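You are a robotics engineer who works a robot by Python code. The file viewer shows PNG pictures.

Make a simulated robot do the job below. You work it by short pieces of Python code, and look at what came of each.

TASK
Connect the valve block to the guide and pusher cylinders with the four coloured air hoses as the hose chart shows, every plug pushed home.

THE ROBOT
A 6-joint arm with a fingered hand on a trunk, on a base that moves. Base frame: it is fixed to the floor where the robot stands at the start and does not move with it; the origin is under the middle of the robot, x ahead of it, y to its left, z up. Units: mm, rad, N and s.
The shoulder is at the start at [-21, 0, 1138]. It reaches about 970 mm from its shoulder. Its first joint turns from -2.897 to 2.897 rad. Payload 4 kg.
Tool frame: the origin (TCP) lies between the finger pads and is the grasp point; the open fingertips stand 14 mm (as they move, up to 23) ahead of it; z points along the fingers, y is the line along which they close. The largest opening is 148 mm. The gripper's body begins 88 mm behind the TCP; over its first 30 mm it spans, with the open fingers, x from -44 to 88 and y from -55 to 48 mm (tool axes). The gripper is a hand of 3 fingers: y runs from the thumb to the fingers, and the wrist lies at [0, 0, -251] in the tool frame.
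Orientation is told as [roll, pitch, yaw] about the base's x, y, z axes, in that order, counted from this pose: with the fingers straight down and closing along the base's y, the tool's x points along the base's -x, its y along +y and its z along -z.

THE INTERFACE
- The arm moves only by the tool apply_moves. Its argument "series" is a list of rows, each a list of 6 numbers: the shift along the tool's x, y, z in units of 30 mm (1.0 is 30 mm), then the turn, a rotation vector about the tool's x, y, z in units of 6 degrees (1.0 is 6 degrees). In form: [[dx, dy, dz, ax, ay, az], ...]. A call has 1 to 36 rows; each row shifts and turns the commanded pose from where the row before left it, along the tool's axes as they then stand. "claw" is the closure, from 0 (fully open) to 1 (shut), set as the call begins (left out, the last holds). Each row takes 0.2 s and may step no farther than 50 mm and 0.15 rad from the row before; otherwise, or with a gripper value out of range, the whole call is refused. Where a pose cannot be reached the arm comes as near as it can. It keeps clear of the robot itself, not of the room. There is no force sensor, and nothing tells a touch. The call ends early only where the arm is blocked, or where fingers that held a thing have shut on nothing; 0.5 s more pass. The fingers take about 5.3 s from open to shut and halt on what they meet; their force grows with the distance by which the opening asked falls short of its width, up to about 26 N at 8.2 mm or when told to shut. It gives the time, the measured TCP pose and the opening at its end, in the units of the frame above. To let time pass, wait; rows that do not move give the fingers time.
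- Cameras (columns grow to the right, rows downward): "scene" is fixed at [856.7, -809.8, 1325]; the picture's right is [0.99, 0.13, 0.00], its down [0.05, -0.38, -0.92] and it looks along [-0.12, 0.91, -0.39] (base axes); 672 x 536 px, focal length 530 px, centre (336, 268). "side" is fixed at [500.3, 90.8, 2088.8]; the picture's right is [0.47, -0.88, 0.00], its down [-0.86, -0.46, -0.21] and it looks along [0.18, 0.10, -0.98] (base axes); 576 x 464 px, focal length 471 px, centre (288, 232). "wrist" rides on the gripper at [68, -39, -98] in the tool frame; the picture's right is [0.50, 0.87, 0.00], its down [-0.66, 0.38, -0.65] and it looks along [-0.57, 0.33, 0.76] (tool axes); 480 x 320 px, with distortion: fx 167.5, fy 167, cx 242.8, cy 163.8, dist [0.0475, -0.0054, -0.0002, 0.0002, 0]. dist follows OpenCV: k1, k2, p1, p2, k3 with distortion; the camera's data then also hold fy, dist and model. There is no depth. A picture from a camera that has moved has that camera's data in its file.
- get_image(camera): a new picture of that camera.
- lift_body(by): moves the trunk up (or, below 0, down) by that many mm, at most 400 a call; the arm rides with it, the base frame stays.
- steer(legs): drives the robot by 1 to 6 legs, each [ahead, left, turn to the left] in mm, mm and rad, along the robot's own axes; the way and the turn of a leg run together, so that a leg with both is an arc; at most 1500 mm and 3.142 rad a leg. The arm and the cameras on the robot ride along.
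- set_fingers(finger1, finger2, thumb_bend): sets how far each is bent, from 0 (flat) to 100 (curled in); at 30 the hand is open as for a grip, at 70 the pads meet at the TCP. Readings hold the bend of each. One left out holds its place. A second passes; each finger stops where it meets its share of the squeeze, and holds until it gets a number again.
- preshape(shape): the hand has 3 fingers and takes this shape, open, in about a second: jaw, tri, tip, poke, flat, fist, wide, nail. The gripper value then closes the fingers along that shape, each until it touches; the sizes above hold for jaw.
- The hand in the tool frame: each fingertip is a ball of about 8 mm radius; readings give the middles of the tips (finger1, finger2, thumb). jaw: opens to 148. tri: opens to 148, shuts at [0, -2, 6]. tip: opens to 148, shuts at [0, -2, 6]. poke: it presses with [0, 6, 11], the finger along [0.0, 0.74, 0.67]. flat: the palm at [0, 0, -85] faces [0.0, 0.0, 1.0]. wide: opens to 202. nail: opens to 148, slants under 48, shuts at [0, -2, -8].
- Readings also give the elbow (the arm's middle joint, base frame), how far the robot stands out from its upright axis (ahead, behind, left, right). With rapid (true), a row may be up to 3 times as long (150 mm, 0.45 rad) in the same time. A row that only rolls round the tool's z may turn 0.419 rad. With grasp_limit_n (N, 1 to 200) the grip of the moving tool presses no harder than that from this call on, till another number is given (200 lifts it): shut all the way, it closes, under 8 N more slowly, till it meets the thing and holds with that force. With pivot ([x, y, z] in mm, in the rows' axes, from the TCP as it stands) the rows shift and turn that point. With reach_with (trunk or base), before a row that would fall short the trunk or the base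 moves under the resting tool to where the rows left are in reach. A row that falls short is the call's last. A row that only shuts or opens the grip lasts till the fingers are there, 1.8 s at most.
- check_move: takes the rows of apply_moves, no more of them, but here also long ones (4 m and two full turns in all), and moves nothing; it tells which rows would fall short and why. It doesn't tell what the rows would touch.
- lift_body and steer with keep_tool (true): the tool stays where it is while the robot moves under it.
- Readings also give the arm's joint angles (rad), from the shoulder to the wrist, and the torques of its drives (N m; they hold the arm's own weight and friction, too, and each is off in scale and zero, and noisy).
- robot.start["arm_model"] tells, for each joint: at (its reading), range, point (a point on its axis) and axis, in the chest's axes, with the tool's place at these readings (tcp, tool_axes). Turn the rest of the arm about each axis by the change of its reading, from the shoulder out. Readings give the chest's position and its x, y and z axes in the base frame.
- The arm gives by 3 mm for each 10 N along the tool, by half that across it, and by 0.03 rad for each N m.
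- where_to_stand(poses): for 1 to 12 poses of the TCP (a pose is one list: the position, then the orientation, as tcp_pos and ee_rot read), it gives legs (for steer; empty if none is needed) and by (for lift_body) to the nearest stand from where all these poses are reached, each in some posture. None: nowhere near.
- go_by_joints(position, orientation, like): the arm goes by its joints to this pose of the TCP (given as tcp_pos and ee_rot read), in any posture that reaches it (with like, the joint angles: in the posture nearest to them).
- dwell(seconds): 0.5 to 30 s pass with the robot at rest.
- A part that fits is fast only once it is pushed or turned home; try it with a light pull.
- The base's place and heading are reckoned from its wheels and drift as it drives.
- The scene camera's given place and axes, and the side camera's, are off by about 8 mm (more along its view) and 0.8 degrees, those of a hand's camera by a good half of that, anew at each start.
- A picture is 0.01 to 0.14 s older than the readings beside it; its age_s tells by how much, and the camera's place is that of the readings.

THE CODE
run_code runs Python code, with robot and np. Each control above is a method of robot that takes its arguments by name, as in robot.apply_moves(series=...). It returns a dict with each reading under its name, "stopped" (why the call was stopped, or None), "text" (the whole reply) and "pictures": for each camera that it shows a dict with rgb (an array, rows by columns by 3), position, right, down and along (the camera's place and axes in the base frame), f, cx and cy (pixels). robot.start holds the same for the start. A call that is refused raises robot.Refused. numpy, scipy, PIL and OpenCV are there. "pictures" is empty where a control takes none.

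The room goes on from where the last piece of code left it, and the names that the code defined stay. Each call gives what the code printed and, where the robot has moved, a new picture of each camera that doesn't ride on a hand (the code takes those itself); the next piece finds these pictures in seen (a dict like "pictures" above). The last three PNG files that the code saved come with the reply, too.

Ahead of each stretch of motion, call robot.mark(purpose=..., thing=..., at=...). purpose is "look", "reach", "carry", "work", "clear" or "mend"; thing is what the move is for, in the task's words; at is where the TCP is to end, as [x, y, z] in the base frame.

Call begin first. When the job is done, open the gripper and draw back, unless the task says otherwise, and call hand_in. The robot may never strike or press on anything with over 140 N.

Request:
begin()

```text
The code runs in /workdir/runs/start0.
time_s: 0.0
tcp_pos: [387.9, -121.4, 1197.1]
ee_rot: [0.0, -0.002, -0.002]
grip_width: 147.9
shape: jaw
bend: [30.0, 30.0, 30.0]
fingertips: [[71.2, 41.1, 5.0], [-70.4, 41.4, 5.7], [0.3, -81.5, 5.6]]
joint angles: [0.316, 0.007, 0.0, 1.724, 0.038, 1.297, -1.895]
joint torques: [0.26, -11.74, 0.23, -5.6, -0.05, 0.02, 0.0]
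elbow: [63.4, -14.2, 1503.1]
trunk travel left (down, up): [-286.0, 31.0]
robot x, y, heading: [-3.4, -1.5, 0.003]
stands out: [471.0, 269.0, 349.0, 260.0]
chest position: [-49.9, -0.6, 1141.7]
chest axes: [[0.9928, 0.0, -0.1194], [0.0, 1.0, 0.0], [0.1194, 0.0, 0.9928]]
at 0 s; pictures: scene, side
```

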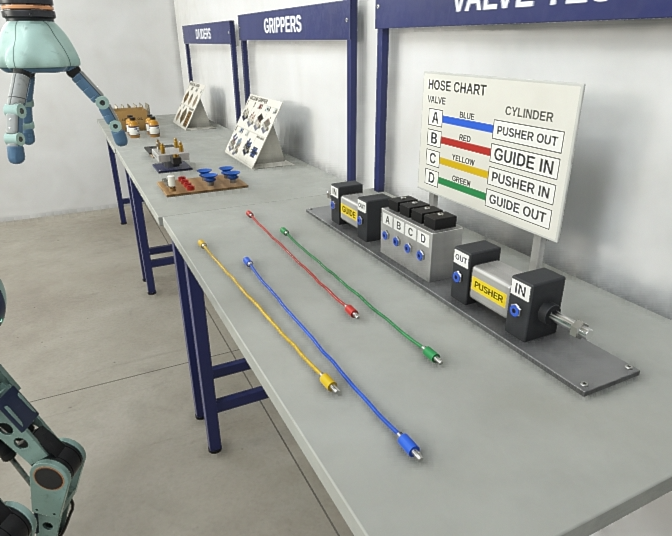

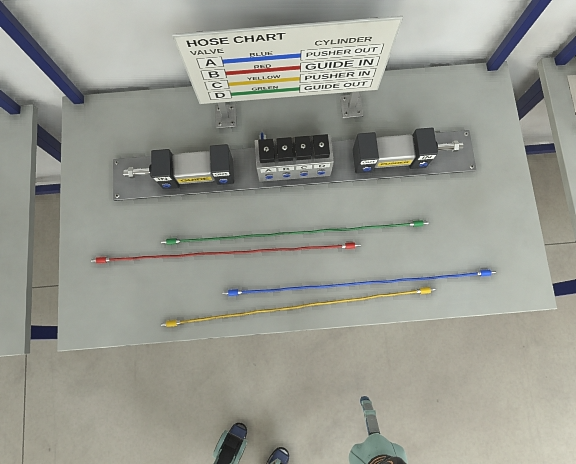

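```python
import numpy as np, cv2, pickle
from PIL import Image
print({k:v for k,v in robot.start.items() if k not in('pictures','text')})
for c,p in robot.start['pictures'].items():
    print(c,{k:v for k,v in p.items() if k!='rgb'})
def save(img,name,crop=None,s=3):
    if crop is not None:
        x0,y0,x1,y1=crop; img=img[y0:y1,x0:x1]
    Image.fromarray(cv2.resize(np.ascontiguousarray(img),None,fx=s,fy=s,interpolation=cv2.INTER_CUBIC)).save(name)
P0=robot.start['pictures']
save(P0['scene']['rgb'],'a.png',(170,150,660,490),3)
save(P0['side']['rgb'],'b.png',(70,90,520,350),3)
r=robot.get_image(camera='wrist')
print(r.keys())
p=r['pictures']['wrist'];print({k:v for k,v in p.items() if k!='rgb'})
save(p['rgb'],'c.png',None,2)
```

```text
{'stopped': None, 'time_s': 0.0, 'tcp_pos': [387.9, -121.4, 1197.1], 'ee_rot': [0.0, -0.002, -0.002], 'grip_width': 147.9, 'shape': 'jaw', 'bend': [30.0, 30.0, 30.0], 'fingertips': [[71.2, 41.1, 5.0], [-70.4, 41.4, 5.7], [0.3, -81.5, 5.6]], 'joint angles': [0.316, 0.007, 0.0, 1.724, 0.038, 1.297, -1.895], 'joint torques': [0.26, -11.74, 0.23, -5.6, -0.05, 0.02, 0.0], 'elbow': [63.4, -14.2, 1503.1], 'trunk travel left (down, up)': [-286.0, 31.0], 'robot x, y, heading': [-3.4, -1.5, 0.003], 'stands out': [471.0, 269.0, 349.0, 260.0], 'chest position': [-49.9, -0.6, 1141.7], 'chest axes': [[0.9928, 0.0, -0.1194], [0.0, 1.0, 0.0], [0.1194, 0.0, 0.9928]], 'arm_model': {'at': [0.31556, 0.00663, 0.0, 1.72386, 0.03857, 1.29713, -1.89473], 'range': [[-2.86234, 2.86234], [-1.46608, 2.05949], [0.0, 0.0], [0.03491, 2.56563], [-2.86234, 2.86234], [-2.00713, 2.00713], [-3.00197, 3.00197]], 'point': [[30.0, 0.0, -167.5], [30.0, 0.0, 0.0], [30.7, -0.2, 112.3], [68.5, -12.6, 374.1], [178.1, -48.3, 394.1], [398.6, -120.3, 356.7], [407.0, -120.3, 287.2]],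 'axis': [[0.0, 0.0, -1.0], [0.3104, 0.9506, 0.0], [0.0, 0.0, 0.0], [0.3104, 0.9506, 0.0], [0.9385, -0.3064, -0.159], [0.316, 0.948, 0.0381], [0.1197, 0.0, -0.9928]], 'slides': [False, False, False, False, False, False, False], 'tcp': [428.6, -120.4, 107.8], 'tool_axes': [[-0.9928, -0.0001, -0.1197], [-0.0001, 1.0, 0.0], [0.1197, 0.0, -0.9928]]}}
scene {'position': array([ 856.7, -809.8, 1325. ]), 'right': array([0.9916, 0.1292, 0.    ]), 'down': array([ 0.0502, -0.3849, -0.9216]), 'along': array([-0.1191,  0.9139, -0.3881]), 'f': 530.4, 'cx': 336.0, 'cy': 268.0, 'age_s': 0.127}
wrist {'position': array([ 320.6, -160.8, 1294.2]), 'right': array([-0.5003,  0.8659, -0.0012]), 'down': array([0.6545, 0.3791, 0.6542]), 'along': array([ 0.5669,  0.3264, -0.7563]), 'f': 167.5, 'cx': 242.8, 'cy': 163.8, 'fy': 167.0, 'dist': array([ 0.0475, -0.0054, -0.0002,  0.0002,  0.    ]), 'model': 'radial', 'age_s': 0.1}
side {'position': array([ 500.3,   90.8, 2088.8]), 'right': array([ 0.4745, -0.8803,  0.    ]), 'down': array([-0.8612, -0.4642, -0.2069]), 'along': array([ 0.1821,  0.0982, -0.9784]), 'f': 470.7, 'cx': 288.0, 'cy': 232.0, 'age_s': 0.104}
dict_keys(['stopped', 'text', 'taken', 'pictures'])
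{'position': array([ 320.6, -160.8, 1294.2]), 'right': array([-0.5003,  0.8659, -0.0012]), 'down': array([0.6545, 0.3791, 0.6542]), 'along': array([ 0.5669,  0.3264, -0.7563]), 'f': 167.5, 'cx': 242.8, 'cy': 163.8, 'fy': 167.0, 'dist': array([ 0.0475, -0.0054, -0.0002,  0.0002,  0.    ]), 'model': 'radial', 'age_s': 0.1}
at 0 s; pictures: a.png, b.png, c.png
```

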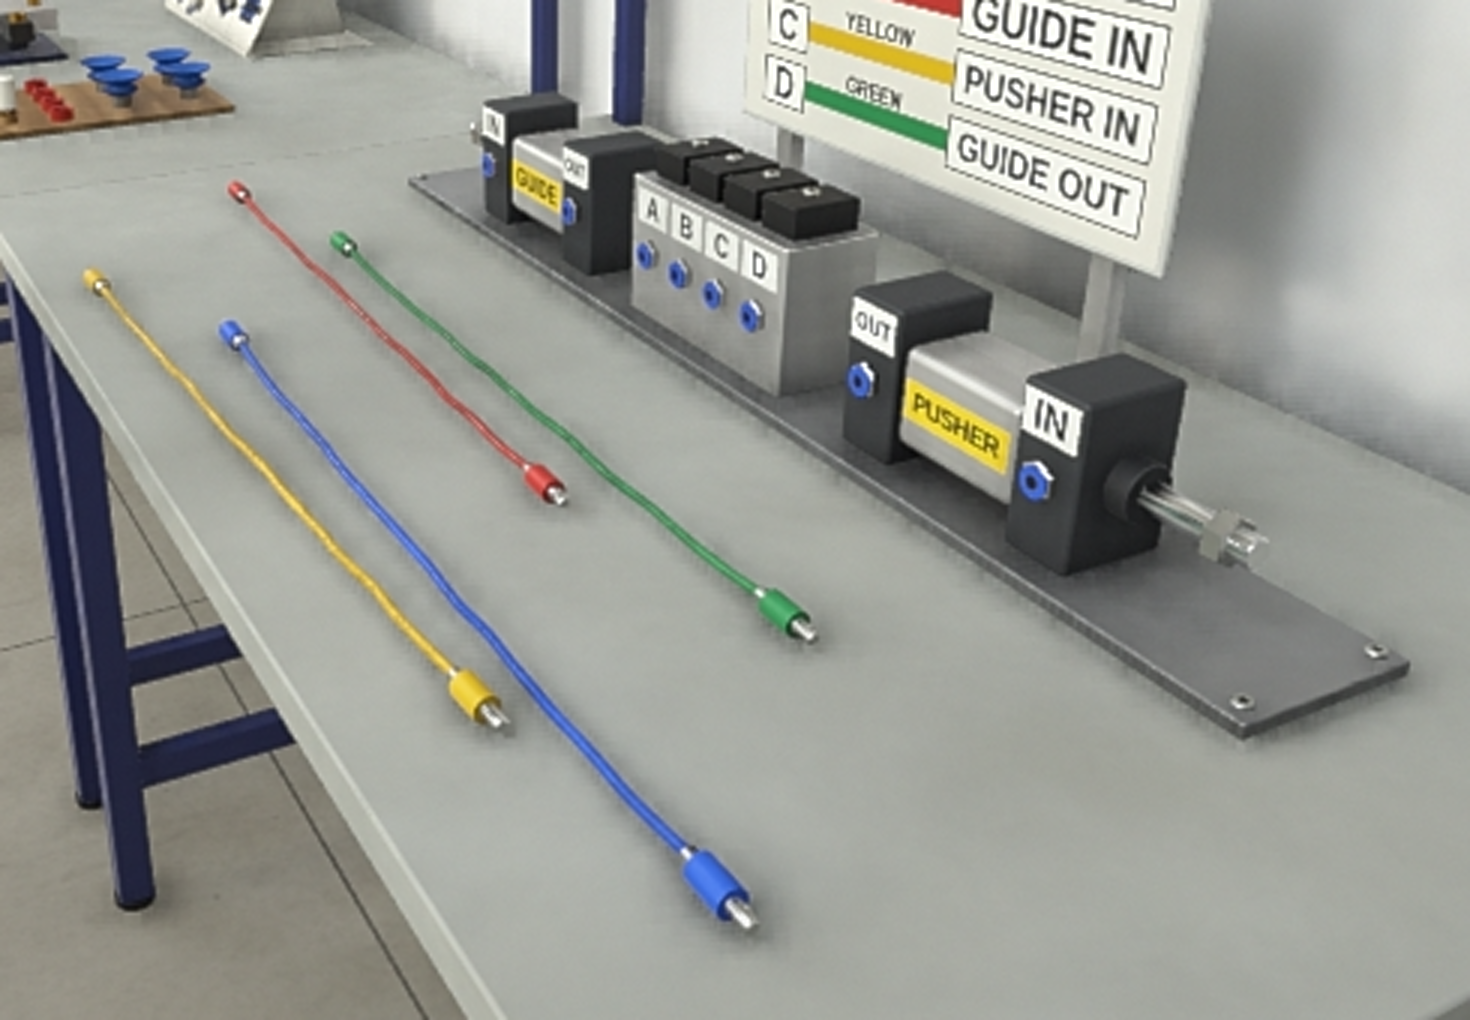

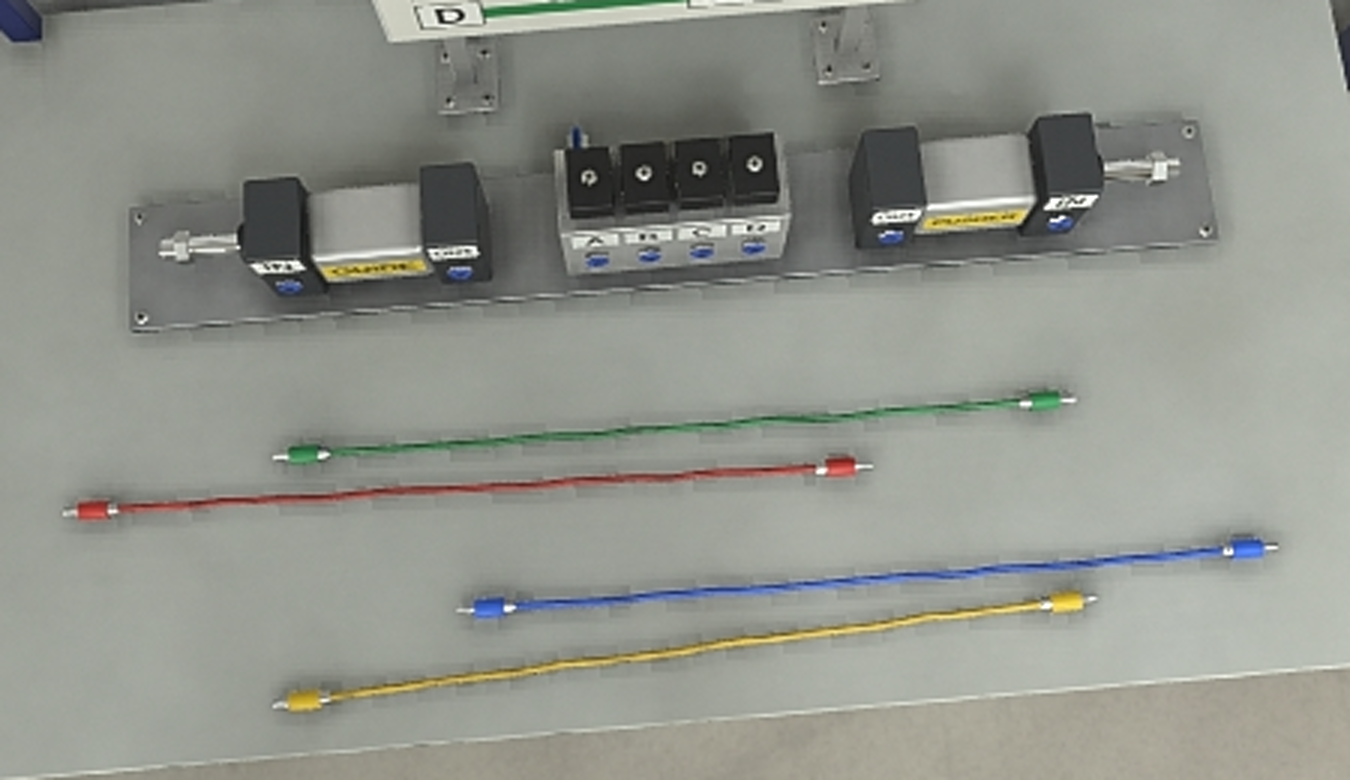

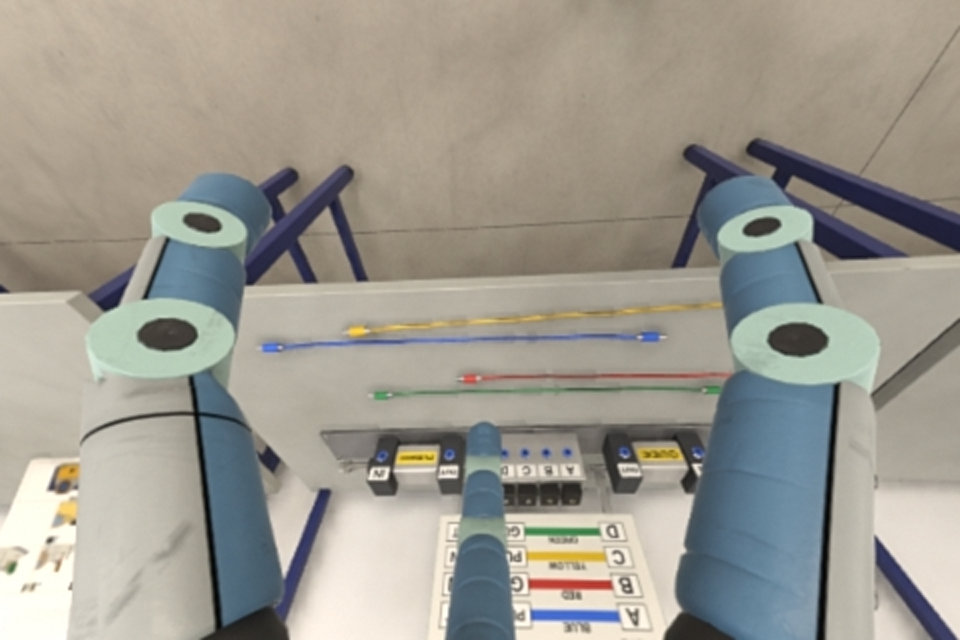

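```python
from scipy.spatial.transform import Rotation as Rot
from scipy import ndimage as ndi
from scipy.optimize import least_squares
def avgpic(cam,n=4):
    ps=[robot.get_image(camera=cam)['pictures'][cam] for _ in range(n)]
    p=dict(ps[-1]); p['rgb']=np.mean([q['rgb'].astype(float) for q in ps],0).round().astype(np.uint8)
    print('noise',np.std(ps[0]['rgb'].astype(float)-ps[-1]['rgb']))
    return p
S0={c:avgpic(c) for c in ('scene','side','wrist')}
def cmask(img,col):
    f=img.astype(float);R,G,B=f[...,0],f[...,1],f[...,2]
    return {'blue':B-np.maximum(R,G*0+R),'red':R-np.maximum(G,B),'green':G-np.maximum(R,B*0+R),'yellow':np.minimum(R,G)-B}[col]
def grid(img,name,crop,s=8,step=10):
    x0,y0,x1,y1=crop
    im=cv2.resize(np.ascontiguousarray(img[y0:y1,x0:x1]),None,fx=s,fy=s,interpolation=cv2.INTER_CUBIC)
    for x in range((x0+step-1)//step*step,x1,step):
        X=int((x-x0+.5)*s); cv2.line(im,(X,0),(X,8),(255,0,255),1); cv2.putText(im,str(x),(X-12,20),0,.4,(255,0,255),1)
        for y in range((y0+step-1)//step*step,y1,step):
            Y=int((y-y0+.5)*s); cv2.circle(im,(X,Y),1,(255,0,255),-1)
    for y in range((y0+step-1)//step*step,y1,step):
        Y=int((y-y0+.5)*s); cv2.putText(im,str(y),(2,Y+4),0,.4,(255,0,255),1)
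    if name: Image.fromarray(im).save(name)
    return im
for c in S0:
    m=cmask(S0[c]['rgb'],'blue')
    lab,n=ndi.label(m>45)
    out=[]
    for i in range(1,n+1):
        a=(lab==i).sum()
        if 5<a<200:
            y,x=ndi.center_of_mass(m*(lab==i)); out.append((round(x,1),round(y,1),int(a)))
    print(c,out)
grid(S0['scene']['rgb'],'a.png',(310,170,540,340),6)
grid(S0['side']['rgb'],'b.png',(140,120,450,200),5)
grid(S0['wrist']['rgb'],'c.png',(120,140,370,260),6)
```

```text
noise 1.082309342249806
noise 1.084635062334785
noise 2.9556180912108756
scene [(np.float64(553.7), np.float64(12.1), 121), (np.float64(615.4), np.float64(10.8), 10), (np.float64(519.9), np.float64(13.5), 14), (np.float64(379.8), np.float64(13.0), 8), (np.float64(404.4), np.float64(21.3), 118), (np.float64(538.7), np.float64(17.3), 29), (np.float64(381.8), np.float64(23.0), 65), (np.float64(313.4), np.float64(31.3), 193), (np.float64(293.4), np.float64(35.4), 45), (np.float64(279.5), np.float64(35.5), 8), (np.float64(349.3), np.float64(55.0), 28), (np.float64(349.0), np.float64(68.5), 6), (np.float64(87.4), np.float64(88.5), 122), (np.float64(106.8), np.float64(115.0), 71), (np.float64(117.4), np.float64(136.9), 60), (np.float64(349.0), np.float64(142.5), 12), (np.float64(12.2), np.float64(153.5), 114), (np.float64(349.0), np.float64(159.0), 17), (np.float64(228.9), np.float64(171.1), 148), (np.float64(206.9), np.float64(173.5), 146), (np.float64(332.0), np.float64(204.8), 18), (np.float64(358.9), np.float64(220.3), 21), (np.float64(384.3), np.float64(234.8), 31), (np.float64(395.1), np.float64(241.1), 36), (np.float64(406.7), np.float64(248.0), 40), (np.float64(419.2), np.float64(255.2), 44), (np.float64(246.1), np.float64(259.9), 46), (np.float64(455.8), np.float64(276.8), 68), (np.float64(513.7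), np.float64(310.5), 92)]
side [(np.float64(6.3), np.float64(24.1), 147), (np.float64(573.5), np.float64(48.5), 12), (np.float64(568.5), np.float64(53.5), 10), (np.float64(61.5), np.float64(84.2), 44), (np.float64(423.3), np.float64(164.3), 18), (np.float64(367.0), np.float64(169.0), 19), (np.float64(320.8), np.float64(172.5), 11), (np.float64(303.4), np.float64(174.1), 14), (np.float64(286.2), np.float64(175.4), 11), (np.float64(268.6), np.float64(176.8), 13), (np.float64(223.0), np.float64(180.9), 19), (np.float64(166.6), np.float64(185.2), 15), (np.float64(485.5), np.float64(272.8), 73), (np.float64(232.6), np.float64(292.4), 64)]
wrist [(np.float64(102.4), np.float64(96.3), 62), (np.float64(324.9), np.float64(168.0), 41), (np.float64(286.5), np.float64(168.0), 8), (np.float64(312.0), np.float64(168.0), 9), (np.float64(221.4), np.float64(169.7), 37), (np.float64(134.8), np.float64(173.3), 36), (np.float64(168.6), np.float64(171.4), 27), (np.float64(192.0), np.float64(171.0), 9), (np.float64(311.6), np.float64(225.1), 13), (np.float64(348.8), np.float64(225.4), 14), (np.float64(224.4), np.float64(226.4), 15), (np.float64(251.5), np.float64(226.0), 6), (np.float64(262.0), np.float64(226.3), 7), (np.float64(272.9), np.float64(226.1), 8), (np.float64(283.1), np.float64(225.9), 8), (np.float64(190.6), np.float64(227.4), 13), (np.float64(145.1), np.float64(289.4), 11)]
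at 0 s; pictures: a.png, b.png, c.png
```

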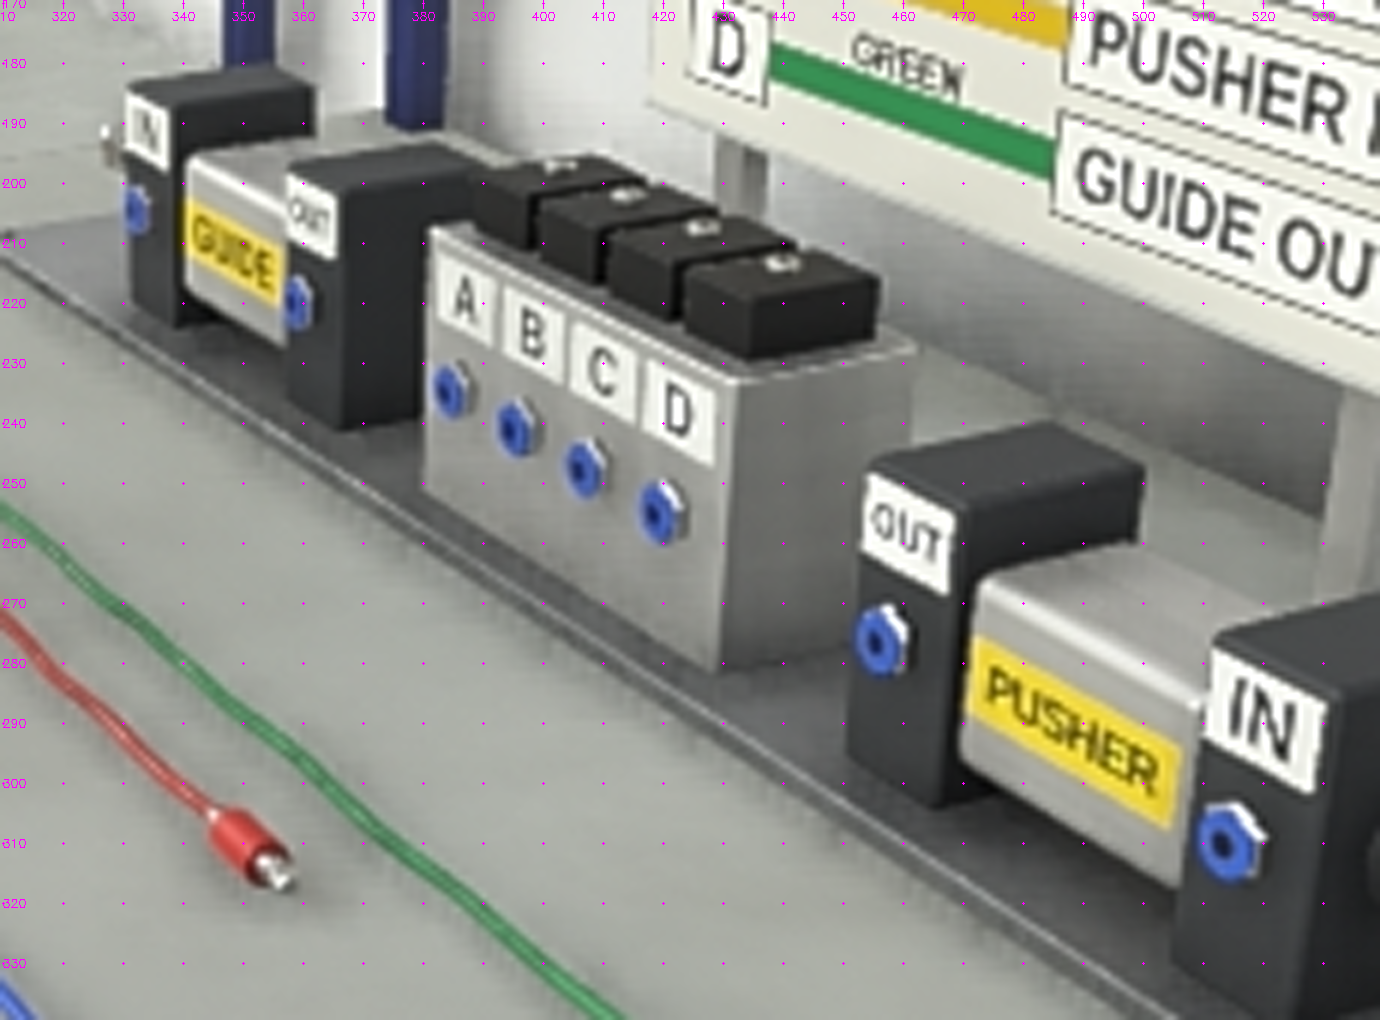

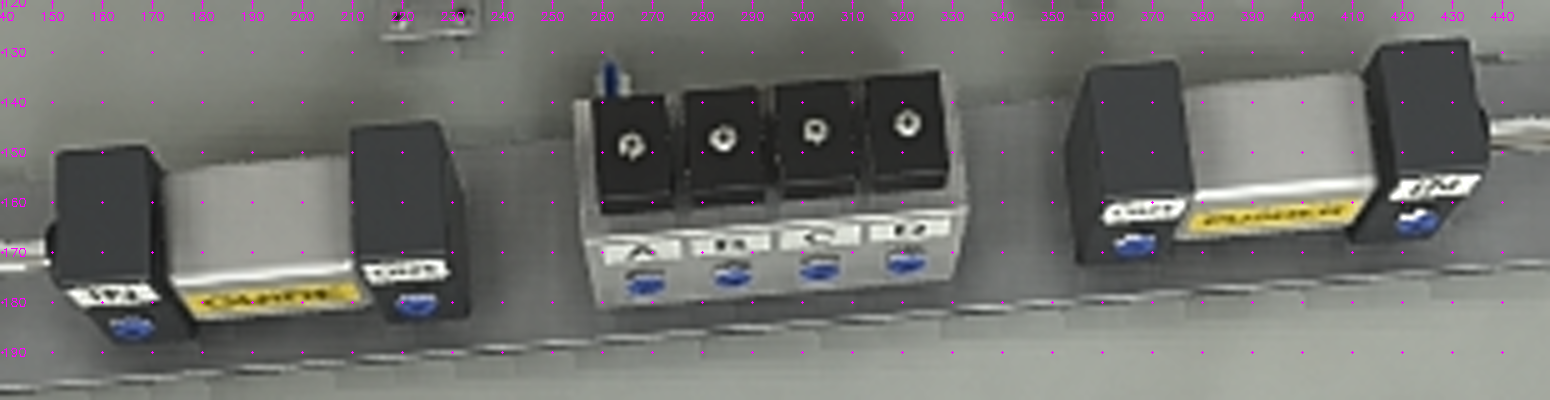

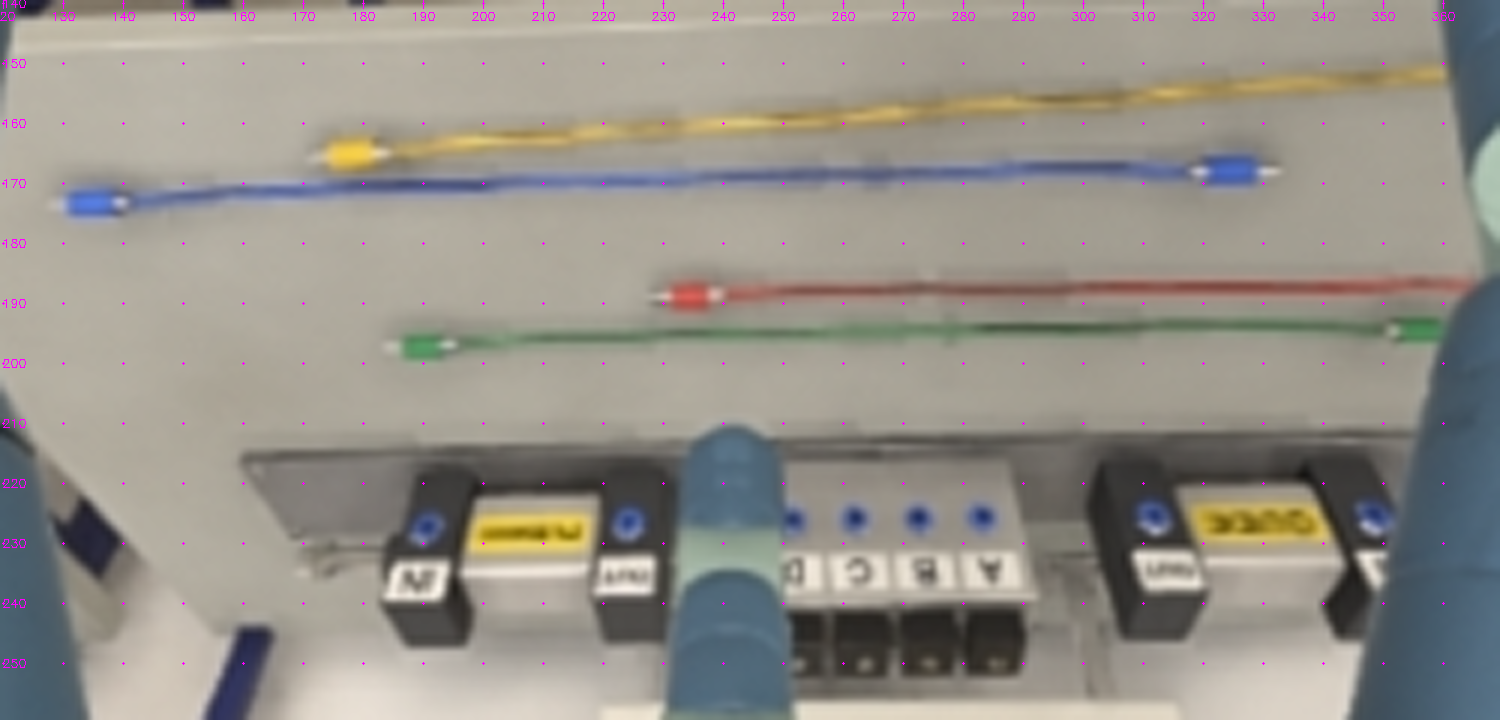

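```python
def tile(ims,name,ncol=4):
    h=max(i.shape[0] for i in ims);w=max(i.shape[1] for i in ims)
    nr=(len(ims)+ncol-1)//ncol
    o=np.zeros((nr*h,ncol*w,3),np.uint8)
    for k,i in enumerate(ims): o[k//ncol*h:k//ncol*h+i.shape[0],k%ncol*w:k%ncol*w+i.shape[1]]=i
    Image.fromarray(o).save(name)
sc={'gL':(284,231),'gR':(431,354),'rL':(249,214),'rR':(351,311),'bL':(247,261),'bR':(408,444),'yL':(202,244),'yR':(328,382)}
sd={'gL':(171,241),'gR':(418,223),'rL':(101,260),'rR':(350,245),'bL':(233,292),'bR':(486,273),'yL':(171,323),'yR':(426,290)}
tile([grid(S0['scene']['rgb'],None,(x-18,y-18,x+18,y+18),10,5) for x,y in sc.values()],'a.png')
tile([grid(S0['side']['rgb'],None,(x-18,y-12,x+18,y+12),10,5) for x,y in sd.values()],'b.png')
col={'g':'green','r':'red','b':'blue','y':'yellow'}
def blob(img,c,xy,r=9,fr=.45):
    x,y=int(round(xy[0])),int(round(xy[1]))
    m=cmask(img,c)[y-r:y+r+1,x-r:x+r+1]; m=m-np.median(m)
    lab,n=ndi.label(m>fr*m.max())
    i=max(range(1,n+1),key=lambda i:(lab==i).sum())
    yy,xx=ndi.center_of_mass(lab==i)
    return round(xx+x-r,2),round(yy+y-r,2)
for k in sd: print(k,blob(S0['side']['rgb'],col[k[0]],sd[k],8))
tile([grid(S0['scene']['rgb'],None,(x-18,y-18,x+18,y+18),10,5) for x,y in [(583,384),(629,367),(311,209)]]+[grid(S0['side']['rgb'],None,(x-18,y-18,x+18,y+18),10,5) for x,y in [(472,167),(466,134),(117,196)]],'c.png',3)
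```

```text
gL (np.float64(170.76), np.float64(241.3))
gR (np.float64(417.98), np.float64(223.35))
rL (np.float64(100.64), np.float64(259.73))
rR (np.float64(350.0), np.float64(245.5))
bL (np.float64(232.58), np.float64(292.46))
bR (np.float64(485.42), np.float64(272.54))
yL (np.float64(170.85), np.float64(323.28))
yR (np.float64(425.09), np.float64(290.3))
at 0 s; pictures: a.png, b.png, c.png
```

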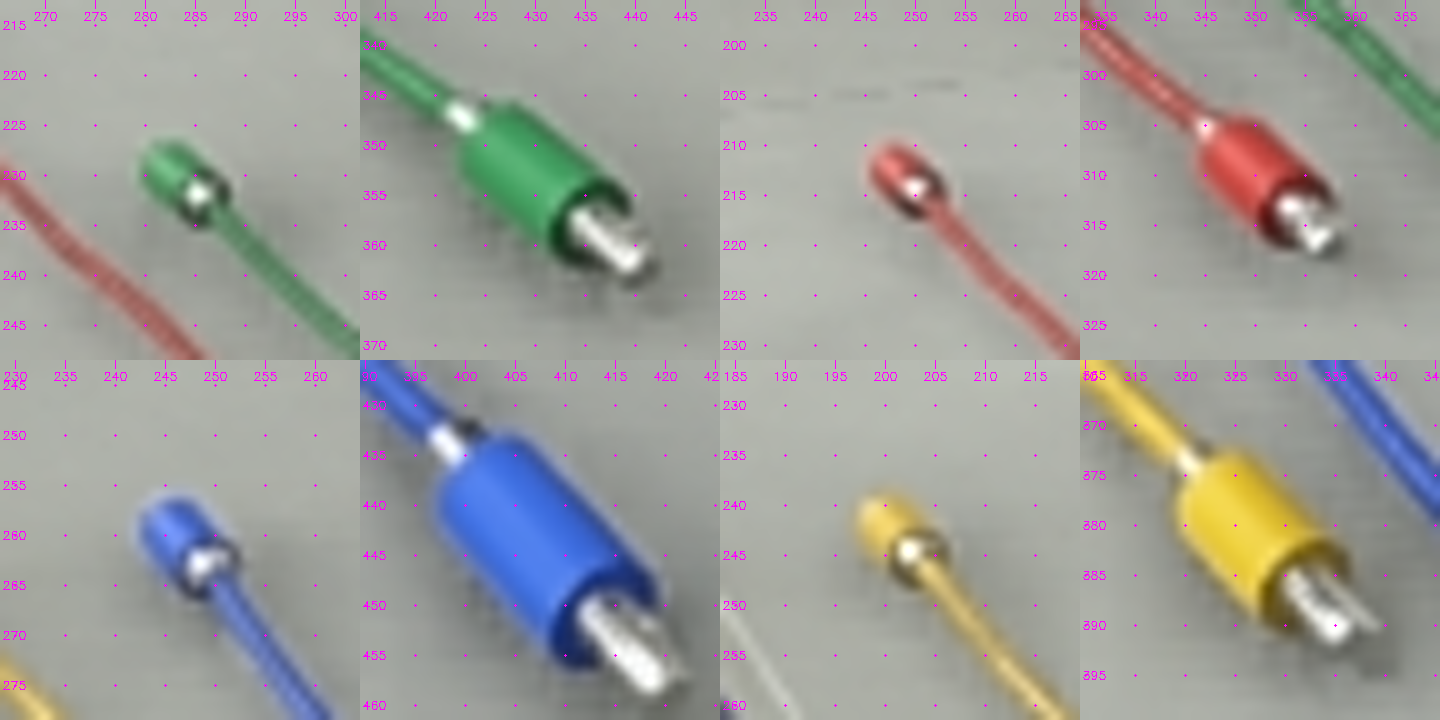

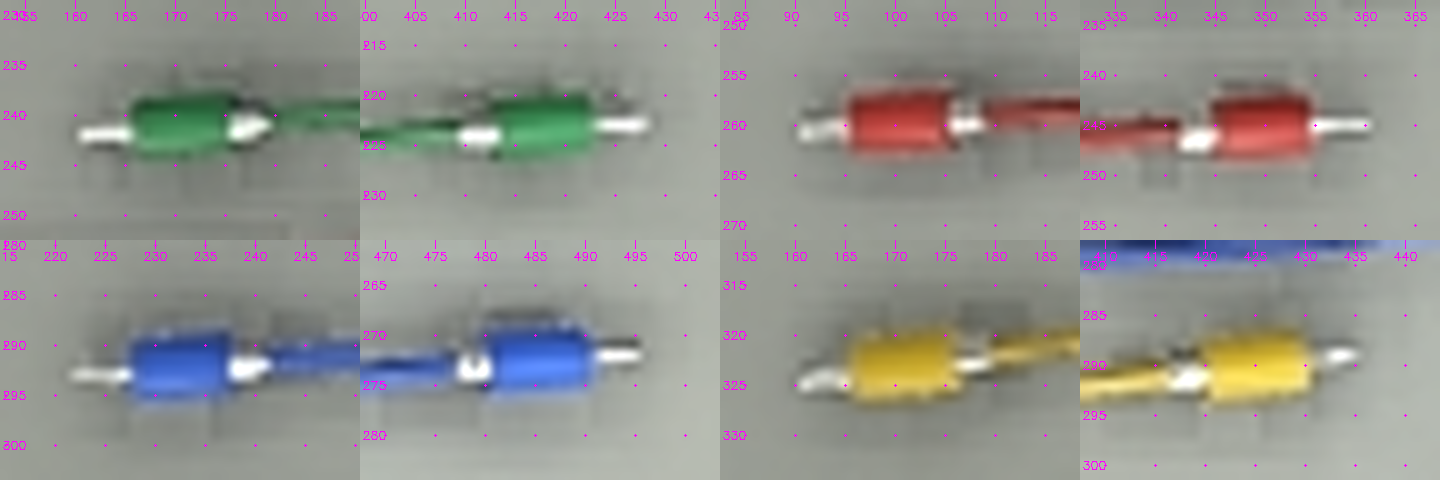

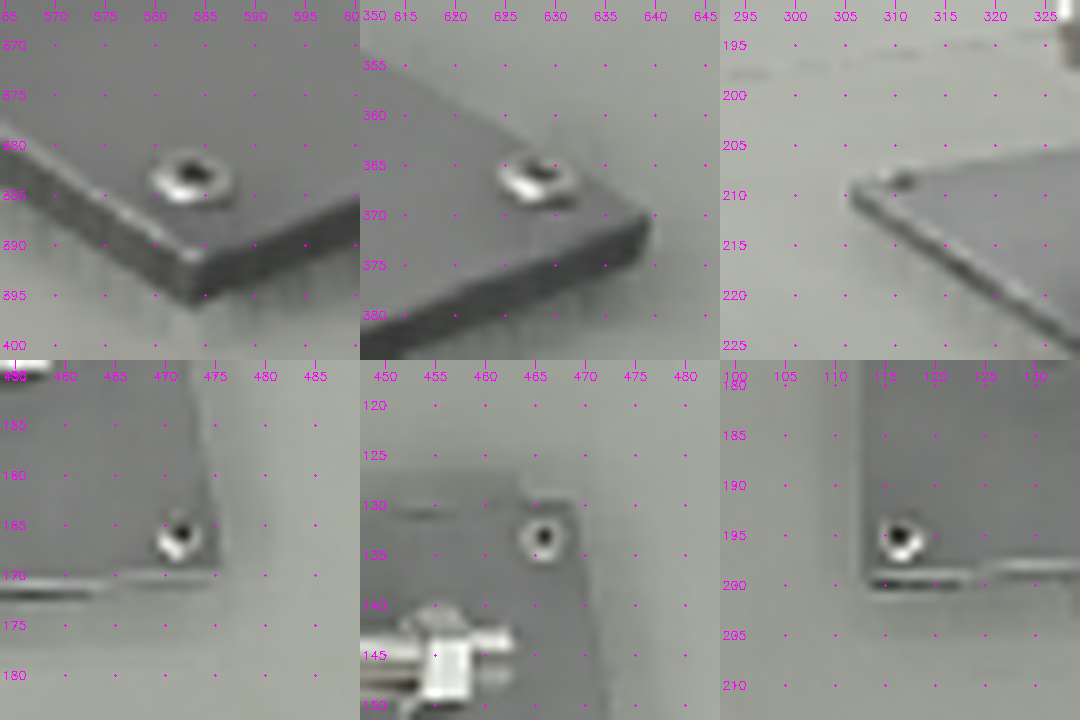

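```python
np.set_printoptions(precision=2,suppress=True,linewidth=160)
def camRt(p,corr=None):
    R=np.array([p['right'],p['down'],p['along']],float).T
    U,_,V=np.linalg.svd(R);R=U@V
    t=np.array(p['position'],float)
    if corr is not None:
        t=t+R@corr[:3]; R=R@Rot.from_rotvec(corr[3:6]).as_matrix()
    return R,t
def Kd(p):
    return np.array([[p['f'],0,p['cx']-.5],[0,p.get('fy',p['f']),p['cy']-.5],[0,0,1]]),np.array(p.get('dist',np.zeros(5)),float)
def proj(p,X,corr=None):
    R,t=camRt(p,corr);K,d=Kd(p)
    Xc=(np.atleast_2d(X)-t)@R
    x=Xc[:,0]/Xc[:,2];y=Xc[:,1]/Xc[:,2];r2=x*x+y*y
    k=1+d[0]*r2+d[1]*r2**2+d[4]*r2**3
    xd=x*k+2*d[2]*x*y+d[3]*(r2+2*x*x);yd=y*k+d[2]*(r2+2*y*y)+2*d[3]*x*y
    o=np.c_[K[0,0]*xd+K[0,2],K[1,1]*yd+K[1,2]]
    return o[0] if np.ndim(X)==1 else o
def ray(p,uv,corr=None):
    R,t=camRt(p,corr);K,d=Kd(p)
    q=cv2.undistortPointsIter(np.array([[uv]],float),K,d,None,None,(3,50,1e-9))[0,0] if hasattr(cv2,'undistortPointsIter') else cv2.undistortPoints(np.array([[uv]],float),K,d)[0,0]
    v=R@np.array([q[0],q[1],1]);return t,v/np.linalg.norm(v)
def tri(rs):
    A=sum(np.eye(3)-np.outer(v,v) for t,v in rs);b=sum((np.eye(3)-np.outer(v,v))@t for t,v in rs)
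    return np.linalg.solve(A,b)
def onz(p,uv,z,corr=None):
    t,v=ray(p,uv,corr);return t+v*(z-t[2])/v[2]
OBS=[('scene',S0['scene'],{'gL':(284,231),'gR':(431,354),'rL':(249.2,213.6),'rR':(351,310.9),'bL':(247.3,261.4),'bR':(408.2,444.7),'yL':(201.8,243.6),'yR':(327.8,381.7),
 'GI':(331.7,204.8),'GO':(358.5,220.3),'A':(383.9,234.9),'B':(394.8,241.2),'C':(406.4,248),'D':(418.8,255.3),'PO':(455.4,276.8),'PI':(513.3,310.5),
 's1':(583.7,382.8),'s2':(628.3,365.8),'s3':(310.3,208),'tA':(402.8,196.7),'tB':(414.2,201.7),'tC':(426.6,207.2),'tD':(440,213)}),
('side',S0['side'],{'gL':(170.7,241.0),'gR':(417.8,223.1),'rL':(100.5,259.7),'rR':(349.7,245.3),'bL':(232.5,292.5),'bR':(485.4,272.5),'yL':(170.85,323.1),'yR':(425.1,290.3),
 'GI':(166.1,185.5),'GO':(222.9,181),'A':(268.7,177),'B':(286.1,175.6),'C':(303.4,174.2),'D':(320.8,172.7),'PO':(366.6,169.1),'PI':(423.2,164.5),
 's1':(471.5,165.9),'s2':(465.8,133.2),'s3':(116.4,195.1),'tA':(265.9,148.6),'tB':(284.3,147),'tC':(302.6,145.5),'tD':(321,144)}),
('wrist',S0['wrist'],{'gR':(189.7,197.2),'rR':(234.4,188.8),'bL':(324.9,168),'bR':(134.6,173.3),'yR':(177.8,165),
 'GI':(348.7,225.4),'GO':(311.6,225.3),'A':(283.1,225.8),'B':(272.6,225.9),'C':(262,226.1),'D':(251.5,226.2),'PO':(224.2,226.6),'PI':(190.5,227.3)})]
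PORTS=['GI','GO','A','B','C','D','PO','PI'];PLUGS=list(sd)
CN=['scene','side','wrist']
def bundle(OBS,verbose=True):
    names=sorted({k for _,_,o in OBS for k in o if sum(k in oo for _,_,oo in OBS)>1})
    X0=np.array([tri([ray(p,o[k]) for c,p,o in OBS if k in o]) for k in names])
    def un(x): return {c:x[6*i:6*i+6]*[1,1,1,.001,.001,.001] for i,c in enumerate(CN)},dict(zip(names,x[18:].reshape(-1,3)))
    def res(x):
        C,X=un(x);r=[]
        for c,p,o in OBS:
            ks=[k for k in o if k in X]
            r+=list(((proj(p,np.array([X[k] for k in ks]),C[c])-np.array([o[k] for k in ks]))/.3).ravel())
        for c in CN:
            s=.55 if c=='wrist' else 1
            r+=list(C[c]/(s*np.array([5,5,8,.008,.008,.008])))
        for grp in (PORTS,PLUGS):
            z=np.array([X[k][2] for k in grp]);r+=list((z-z.mean())/.3)
        return np.array(r)
    s=least_squares(res,np.r_[np.zeros(18),X0.ravel()])
    C,X=un(s.x)
    if verbose:
        print('cost',s.cost,len(s.fun))
        for c in C: print(c,C[c][:3],np.degrees(C[c][3:]))
        for k in X: print(k,X[k])
    return C,X
C,X=bundle(OBS)
d=X['PI']-X['GI'];print(np.degrees(np.arctan2(d[1],d[0])),[round(np.linalg.norm(X[a]-X['GI']),1) for a in PORTS])
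```

```text
cost 9.948721309749262 152
scene [-1.07 -2.48  5.11] [-0.4   0.38  0.53]
side [ 0.14 -2.39 -4.81] [ 0.27 -0.45 -0.01]
wrist [-0.85 -1.23  1.22] [-0.26 -0.22 -0.36]
A [826.05 333.29 918.2 ]
B [851.12 295.11 918.18]
C [876.21 256.87 918.14]
D [901.39 218.49 918.09]
GI [678.18 558.77 918.17]
GO [759.98 433.56 918.11]
PI [1048.68   -8.13  918.02]
PO [966.7  117.29 918.1 ]
bL [520.31 275.29 864.57]
bR [ 879.76 -281.37  864.62]
gL [560.29 487.95 864.57]
gR [916.78 -69.85 864.55]
rL [428.78 625.52 864.61]
rR [776.48  62.89 864.46]
s1 [1130.92 -130.06  869.16]
s2 [1211.07  -77.44  869.16]
s3 [598.34 682.54 869.79]
tA [ 864.44  357.86 1001.78]
tB [ 889.29  319.76 1001.99]
tC [ 914.38  281.87 1001.71]
tD [ 939.65  243.68 1001.66]
yL [377.03 375.34 864.53]
yR [ 763.41 -162.43  864.68]
-56.83360975122767 [np.float64(0.0), np.float64(149.6), np.float64(269.6), np.float64(315.3), np.float64(361.1), np.float64(407.0), np.float64(527.4), np.float64(677.2)]
at 0 s; pictures: none, as the robot has not moved
```

```python
TH=np.radians(33.166);RT=Rot.from_euler('z',TH).as_matrix()
T=lambda x:np.asarray(x)@RT
for k in PORTS+PLUGS: print(k,T(X[k]))
ps,pd,pw=S0['scene'],S0['side'],S0['wrist']
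print('edge',[T(onz(pd,uv,856,C['side'])) for uv in [(58,351),(300,330),(556,309)]])
print('toes',[T(onz(pd,uv,40,C['side'])) for uv in [(240,423),(283,447)]])
def t2(a,b): return T(tri([ray(ps,a,C['scene']),ray(pd,b,C['side'])]))
print('valve top front right',t2((431,232.5),(333,160.5)),'bottom',T(onz(ps,(429,281.5),866,C['scene'])))
print('PO top front right',t2((469.5,252.5),(377.5,158.5)),'PI',t2((532,285),(437,153)))
print('chart lower corners',t2((557.5,242),(377,89)),t2((417.5,187),(199,104)))
print('plate corner top/bottom',t2((583.8,391),(475.5,170)))
q=t2((583.8,391),(475.5,170));t,v=ray(ps,(583.8,396.3),C['scene']);t=T(t);v=T(v);print(t+v*(q[1]-t[1])/v[1])
grid(pw['rgb'],'a.png',(0,60,480,320),3,20)
grid(ps['rgb'],'b.png',(0,0,150,180),6,10)
print(robot.start['text'])
```

```text
GI [873.39  96.73 918.17]
GO [873.36 -52.84 918.11]
A [ 873.81 -172.91  918.2 ]
B [ 873.91 -218.58  918.18]
C [ 873.99 -264.32  918.14]
D [ 874.07 -310.23  918.09]
PO [ 873.38 -430.67  918.1 ]
PI [ 873.39 -580.5   918.02]
gL [735.95 101.94 864.57]
gR [ 729.22 -560.01  864.55]
rL [701.13 289.05 864.61]
rR [ 684.39 -372.15  864.46]
bL [586.15 -54.2  864.57]
bR [ 582.51 -716.82  864.62]
yL [520.95 107.93 864.53]
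yR [ 550.18 -553.61  864.68]
edge [array([475.06, 400.79, 856.  ]), array([ 476.27, -221.21,  856.  ]), array([ 474.5 , -885.86,  856.  ])]
toes [array([128.53,  41.94,  40.  ]), array([  22.78, -126.69,   40.  ])]
valve top front right [ 882.34 -337.49  975.22] bottom [ 886.36 -334.2   866.  ]
PO top front right [ 881.68 -451.43  972.15] PI [ 882.76 -602.3   970.92]
chart lower corners [1074.88 -475.    967.04] [1073.01   -8.14  966.87]
plate corner top/bottom [ 864.04 -738.07  865.53]
[ 866.97 -738.07  855.51]
time_s: 0.0
tcp_pos: [387.9, -121.4, 1197.1]
ee_rot: [0.0, -0.002, -0.002]
grip_width: 147.9
shape: jaw
bend: [30.0, 30.0, 30.0]
fingertips: [[71.2, 41.1, 5.0], [-70.4, 41.4, 5.7], [0.3, -81.5, 5.6]]
joint angles: [0.316, 0.007, 0.0, 1.724, 0.038, 1.297, -1.895]
joint torques: [0.26, -11.74, 0.23, -5.6, -0.05, 0.02, 0.0]
elbow: [63.4, -14.2, 1503.1]
trunk travel left (down, up): [-286.0, 31.0]
robot x, y, heading: [-3.4, -1.5, 0.003]
stands out: [471.0, 269.0, 349.0, 260.0]
chest position: [-49.9, -0.6, 1141.7]
chest axes: [[0.9928, 0.0, -0.1194], [0.0, 1.0, 0.0], [0.1194, 0.0, 0.9928]]
at 0 s; pictures: a.png, b.png
```

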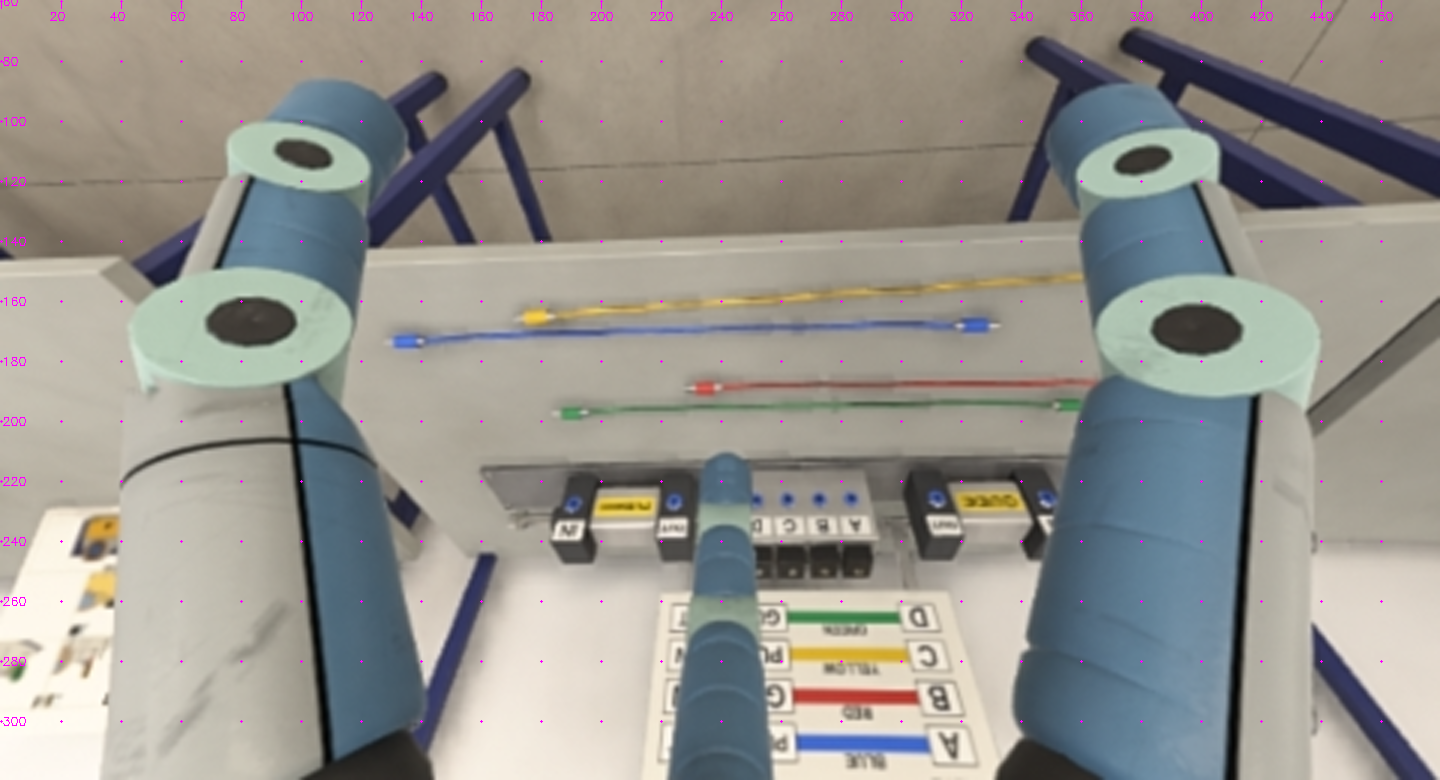

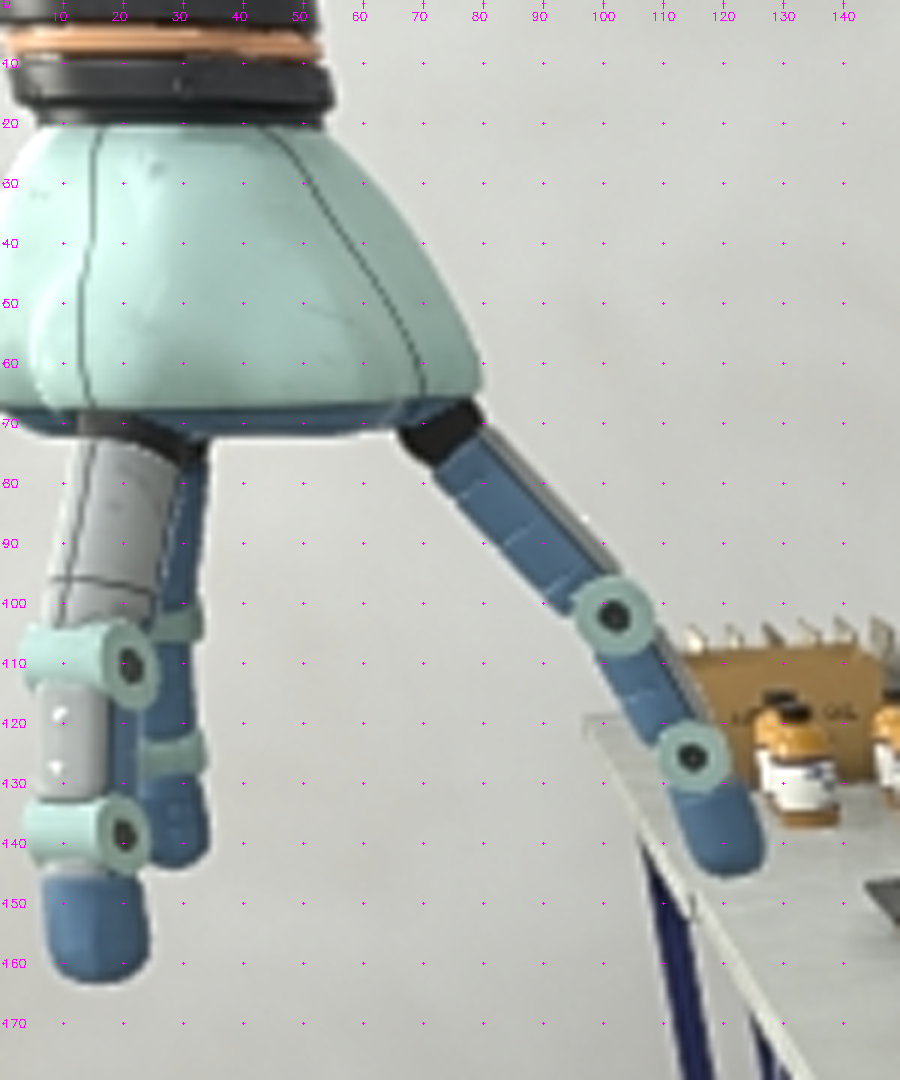

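```python
AM=robot.start['arm_model'];q0=np.array(AM['at']);QR=np.array(AM['range']);JI=[0,1,3,4,5,6]
def fk(q):
    R=np.eye(3);t=np.zeros(3)
    for i in JI:
        a=np.array(AM['axis'][i]);a/=np.linalg.norm(a);p=np.array(AM['point'][i])
        Ri=Rot.from_rotvec(a*(q[i]-q0[i])).as_matrix()
        t=t+R@(p-Ri@p);R=R@Ri
    return R@np.array(AM['tcp'])+t,R@np.array(AM['tool_axes']).T
def ik(p,R,cp,cR,qi):
    pc=cR.T@(p-cp);Rc=cR.T@R
    def f(x):
        q=np.zeros(7);q[JI]=x;pp,RR=fk(q)
        return np.r_[pp-pc,200*Rot.from_matrix(RR@Rc.T).as_rotvec()]
    s=least_squares(f,np.array(qi)[JI]);q=np.zeros(7);q[JI]=s.x
    return q,np.linalg.norm(s.fun)
R00=np.diag([-1.,1,-1])
def Rof(e): return Rot.from_euler('xyz',e).as_matrix()@R00
def Rg(yaw,tilt=25,roll=0): # yaw in bench frame
    return RT@Rot.from_euler('z',yaw,degrees=True).as_matrix()@Rot.from_euler('x',roll,degrees=True).as_matrix()@Rot.from_euler('y',-tilt,degrees=True).as_matrix()@R00
B=lambda x:RT@np.asarray(x,float)
cR0=np.array(robot.start['chest axes']).T;cp0=np.array(robot.start['chest position'])
print(Rg(0)[:,2])
for (u,v,h) in [(170,-230,0),(170,-290,0),(120,-260,0)]:
    Rb=Rot.from_euler('z',TH+np.radians(h)).as_matrix();cp=B([u,v,0])+Rb@cp0;cR=Rb@cR0
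    print(u,v,h)
    for k in PORTS+PLUGS:
        yaw=0 if k in PORTS else 90 if k[1]=='L' else -90
        q,e=ik(X[k],Rg(yaw),cp,cR,[0,.6,0,1.3,0,1.0,-1.57-np.radians(yaw)])
        print('  ',k,q,round(e,1))
```

```text
[ 0.35  0.23 -0.91]
170 -230 0
   GI [-0.49  1.1   0.    0.74 -0.34  0.83 -0.91] 0.0
   GO [-0.28  0.88  0.    1.17 -0.28  0.57 -1.09] 0.0
   A [-0.09  0.82  0.    1.29 -0.11  0.48 -1.39] 0.0
   B [-0.02  0.81  0.    1.31 -0.02  0.46 -1.53] 0.0
   C [ 0.05  0.82  0.    1.3   0.06  0.47 -1.67] 0.0
   D [ 0.13  0.83  0.    1.28  0.15  0.49 -1.81] 0.0
   PO [ 0.32  0.91  0.    1.13  0.3   0.59 -2.09] 0.0
   PI [ 0.52  1.16  0.    0.61  0.34  0.9  -2.24] 0.0
   gL [-0.37  0.94  0.    1.24  0.54  0.76 -3.16] 0.0
   gR [ 0.37  0.92  0.    1.28 -0.55  0.74  0.03] 0.0
   rL [-0.64  1.15  0.    0.82  0.37  0.85 -2.73] 0.0
   rR [ 0.07  0.74  0.    1.68 -0.7   0.7   0.5 ] 0.0
   bL [-0.16  0.6   0.    2.03  0.94  0.52 -3.84] 0.0
   bR [ 0.72  0.84  0.    1.5  -0.56  0.48 -0.23] 0.0
   yL [-0.56  0.61  0.    2.05  1.13  0.34 -3.66] 0.0
   yR [ 0.49  0.63  0.    1.99 -1.01  0.39  0.46] 0.0
170 -290 0
   GI [-0.56  1.36  0.    0.21 -0.32  1.1  -0.93] 3.3
   GO [-0.37  0.95  0.    1.05 -0.32  0.65 -0.99] 0.0
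   A [-0.19  0.84  0.    1.25 -0.21  0.51 -1.23] 0.0
   B [-0.12  0.83  0.    1.28 -0.13  0.48 -1.35] 0.0
   C [-0.04  0.82  0.    1.3  -0.05  0.47 -1.49] 0.0
   D [ 0.03  0.82  0.    1.3   0.04  0.47 -1.63] 0.0
   PO [ 0.22  0.86  0.    1.22  0.24  0.53 -1.97] 0.0
   PI [ 0.44  1.02  0.    0.89  0.34  0.74 -2.21] 0.0
   gL [-0.45  1.01  0.    1.1   0.49  0.79 -3.02] 0.0
   gR [ 0.27  0.87  0.    1.38 -0.59  0.74  0.17] 0.0
   rL [-0.71  1.44  0.    0.21  0.28  1.11 -2.53] 2.7
   rR [-0.05  0.74  0.    1.68 -0.68  0.75  0.58] 0.0
   bL [-0.29  0.62  0.    1.99  0.95  0.48 -3.72] 0.0
   bR [ 0.63  0.77  0.    1.67 -0.7   0.44 -0.01] 0.0
   yL [-0.66  0.66  0.    1.92  0.97  0.33 -3.4 ] 0.0
   yR [ 0.37  0.59  0.    2.07 -1.08  0.41  0.64] 0.0
120 -260 0
   GI [-0.49  1.37  0.    0.21 -0.29  1.   -1.  ] 21.9
   GO [-0.3   1.09  0.    0.74 -0.22  0.79 -1.15] 0.0
   A [-0.13  0.98  0.    0.96 -0.11  0.65 -1.37] 0.0
   B [-0.06  0.96  0.    0.99 -0.06  0.63 -1.47] 0.0
   C [ 0.01  0.96  0.    1.    0.    0.62 -1.58] 0.0
   D [ 0.07  0.97  0.    0.99  0.07  0.63 -1.69] 0.0
   PO [ 0.25  1.04  0.    0.84  0.2   0.73 -1.93] 0.0
   PI [ 0.45  1.36  0.    0.21  0.26  1.04 -2.09] 10.7
   gL [-0.38  1.12  0.    0.85  0.45  0.94 -3.01] 0.0
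   gR [ 0.3   1.02  0.    1.06 -0.5   0.88  0.02] 0.0
   rL [-0.64  1.44  0.    0.21  0.31  1.09 -2.61] 15.9
   rR [ 0.01  0.83  0.    1.47 -0.61  0.82  0.44] 0.0
   bL [-0.2   0.68  0.    1.83  0.8   0.58 -3.64] 0.0
   bR [ 0.63  0.88  0.    1.41 -0.55  0.57 -0.18] 0.0
   yL [-0.55  0.69  0.    1.84  0.86  0.41 -3.37] 0.0
   yR [ 0.39  0.67  0.    1.87 -0.87  0.48  0.39] 0.0
at 0 s; pictures: none, as the robot has not moved
```

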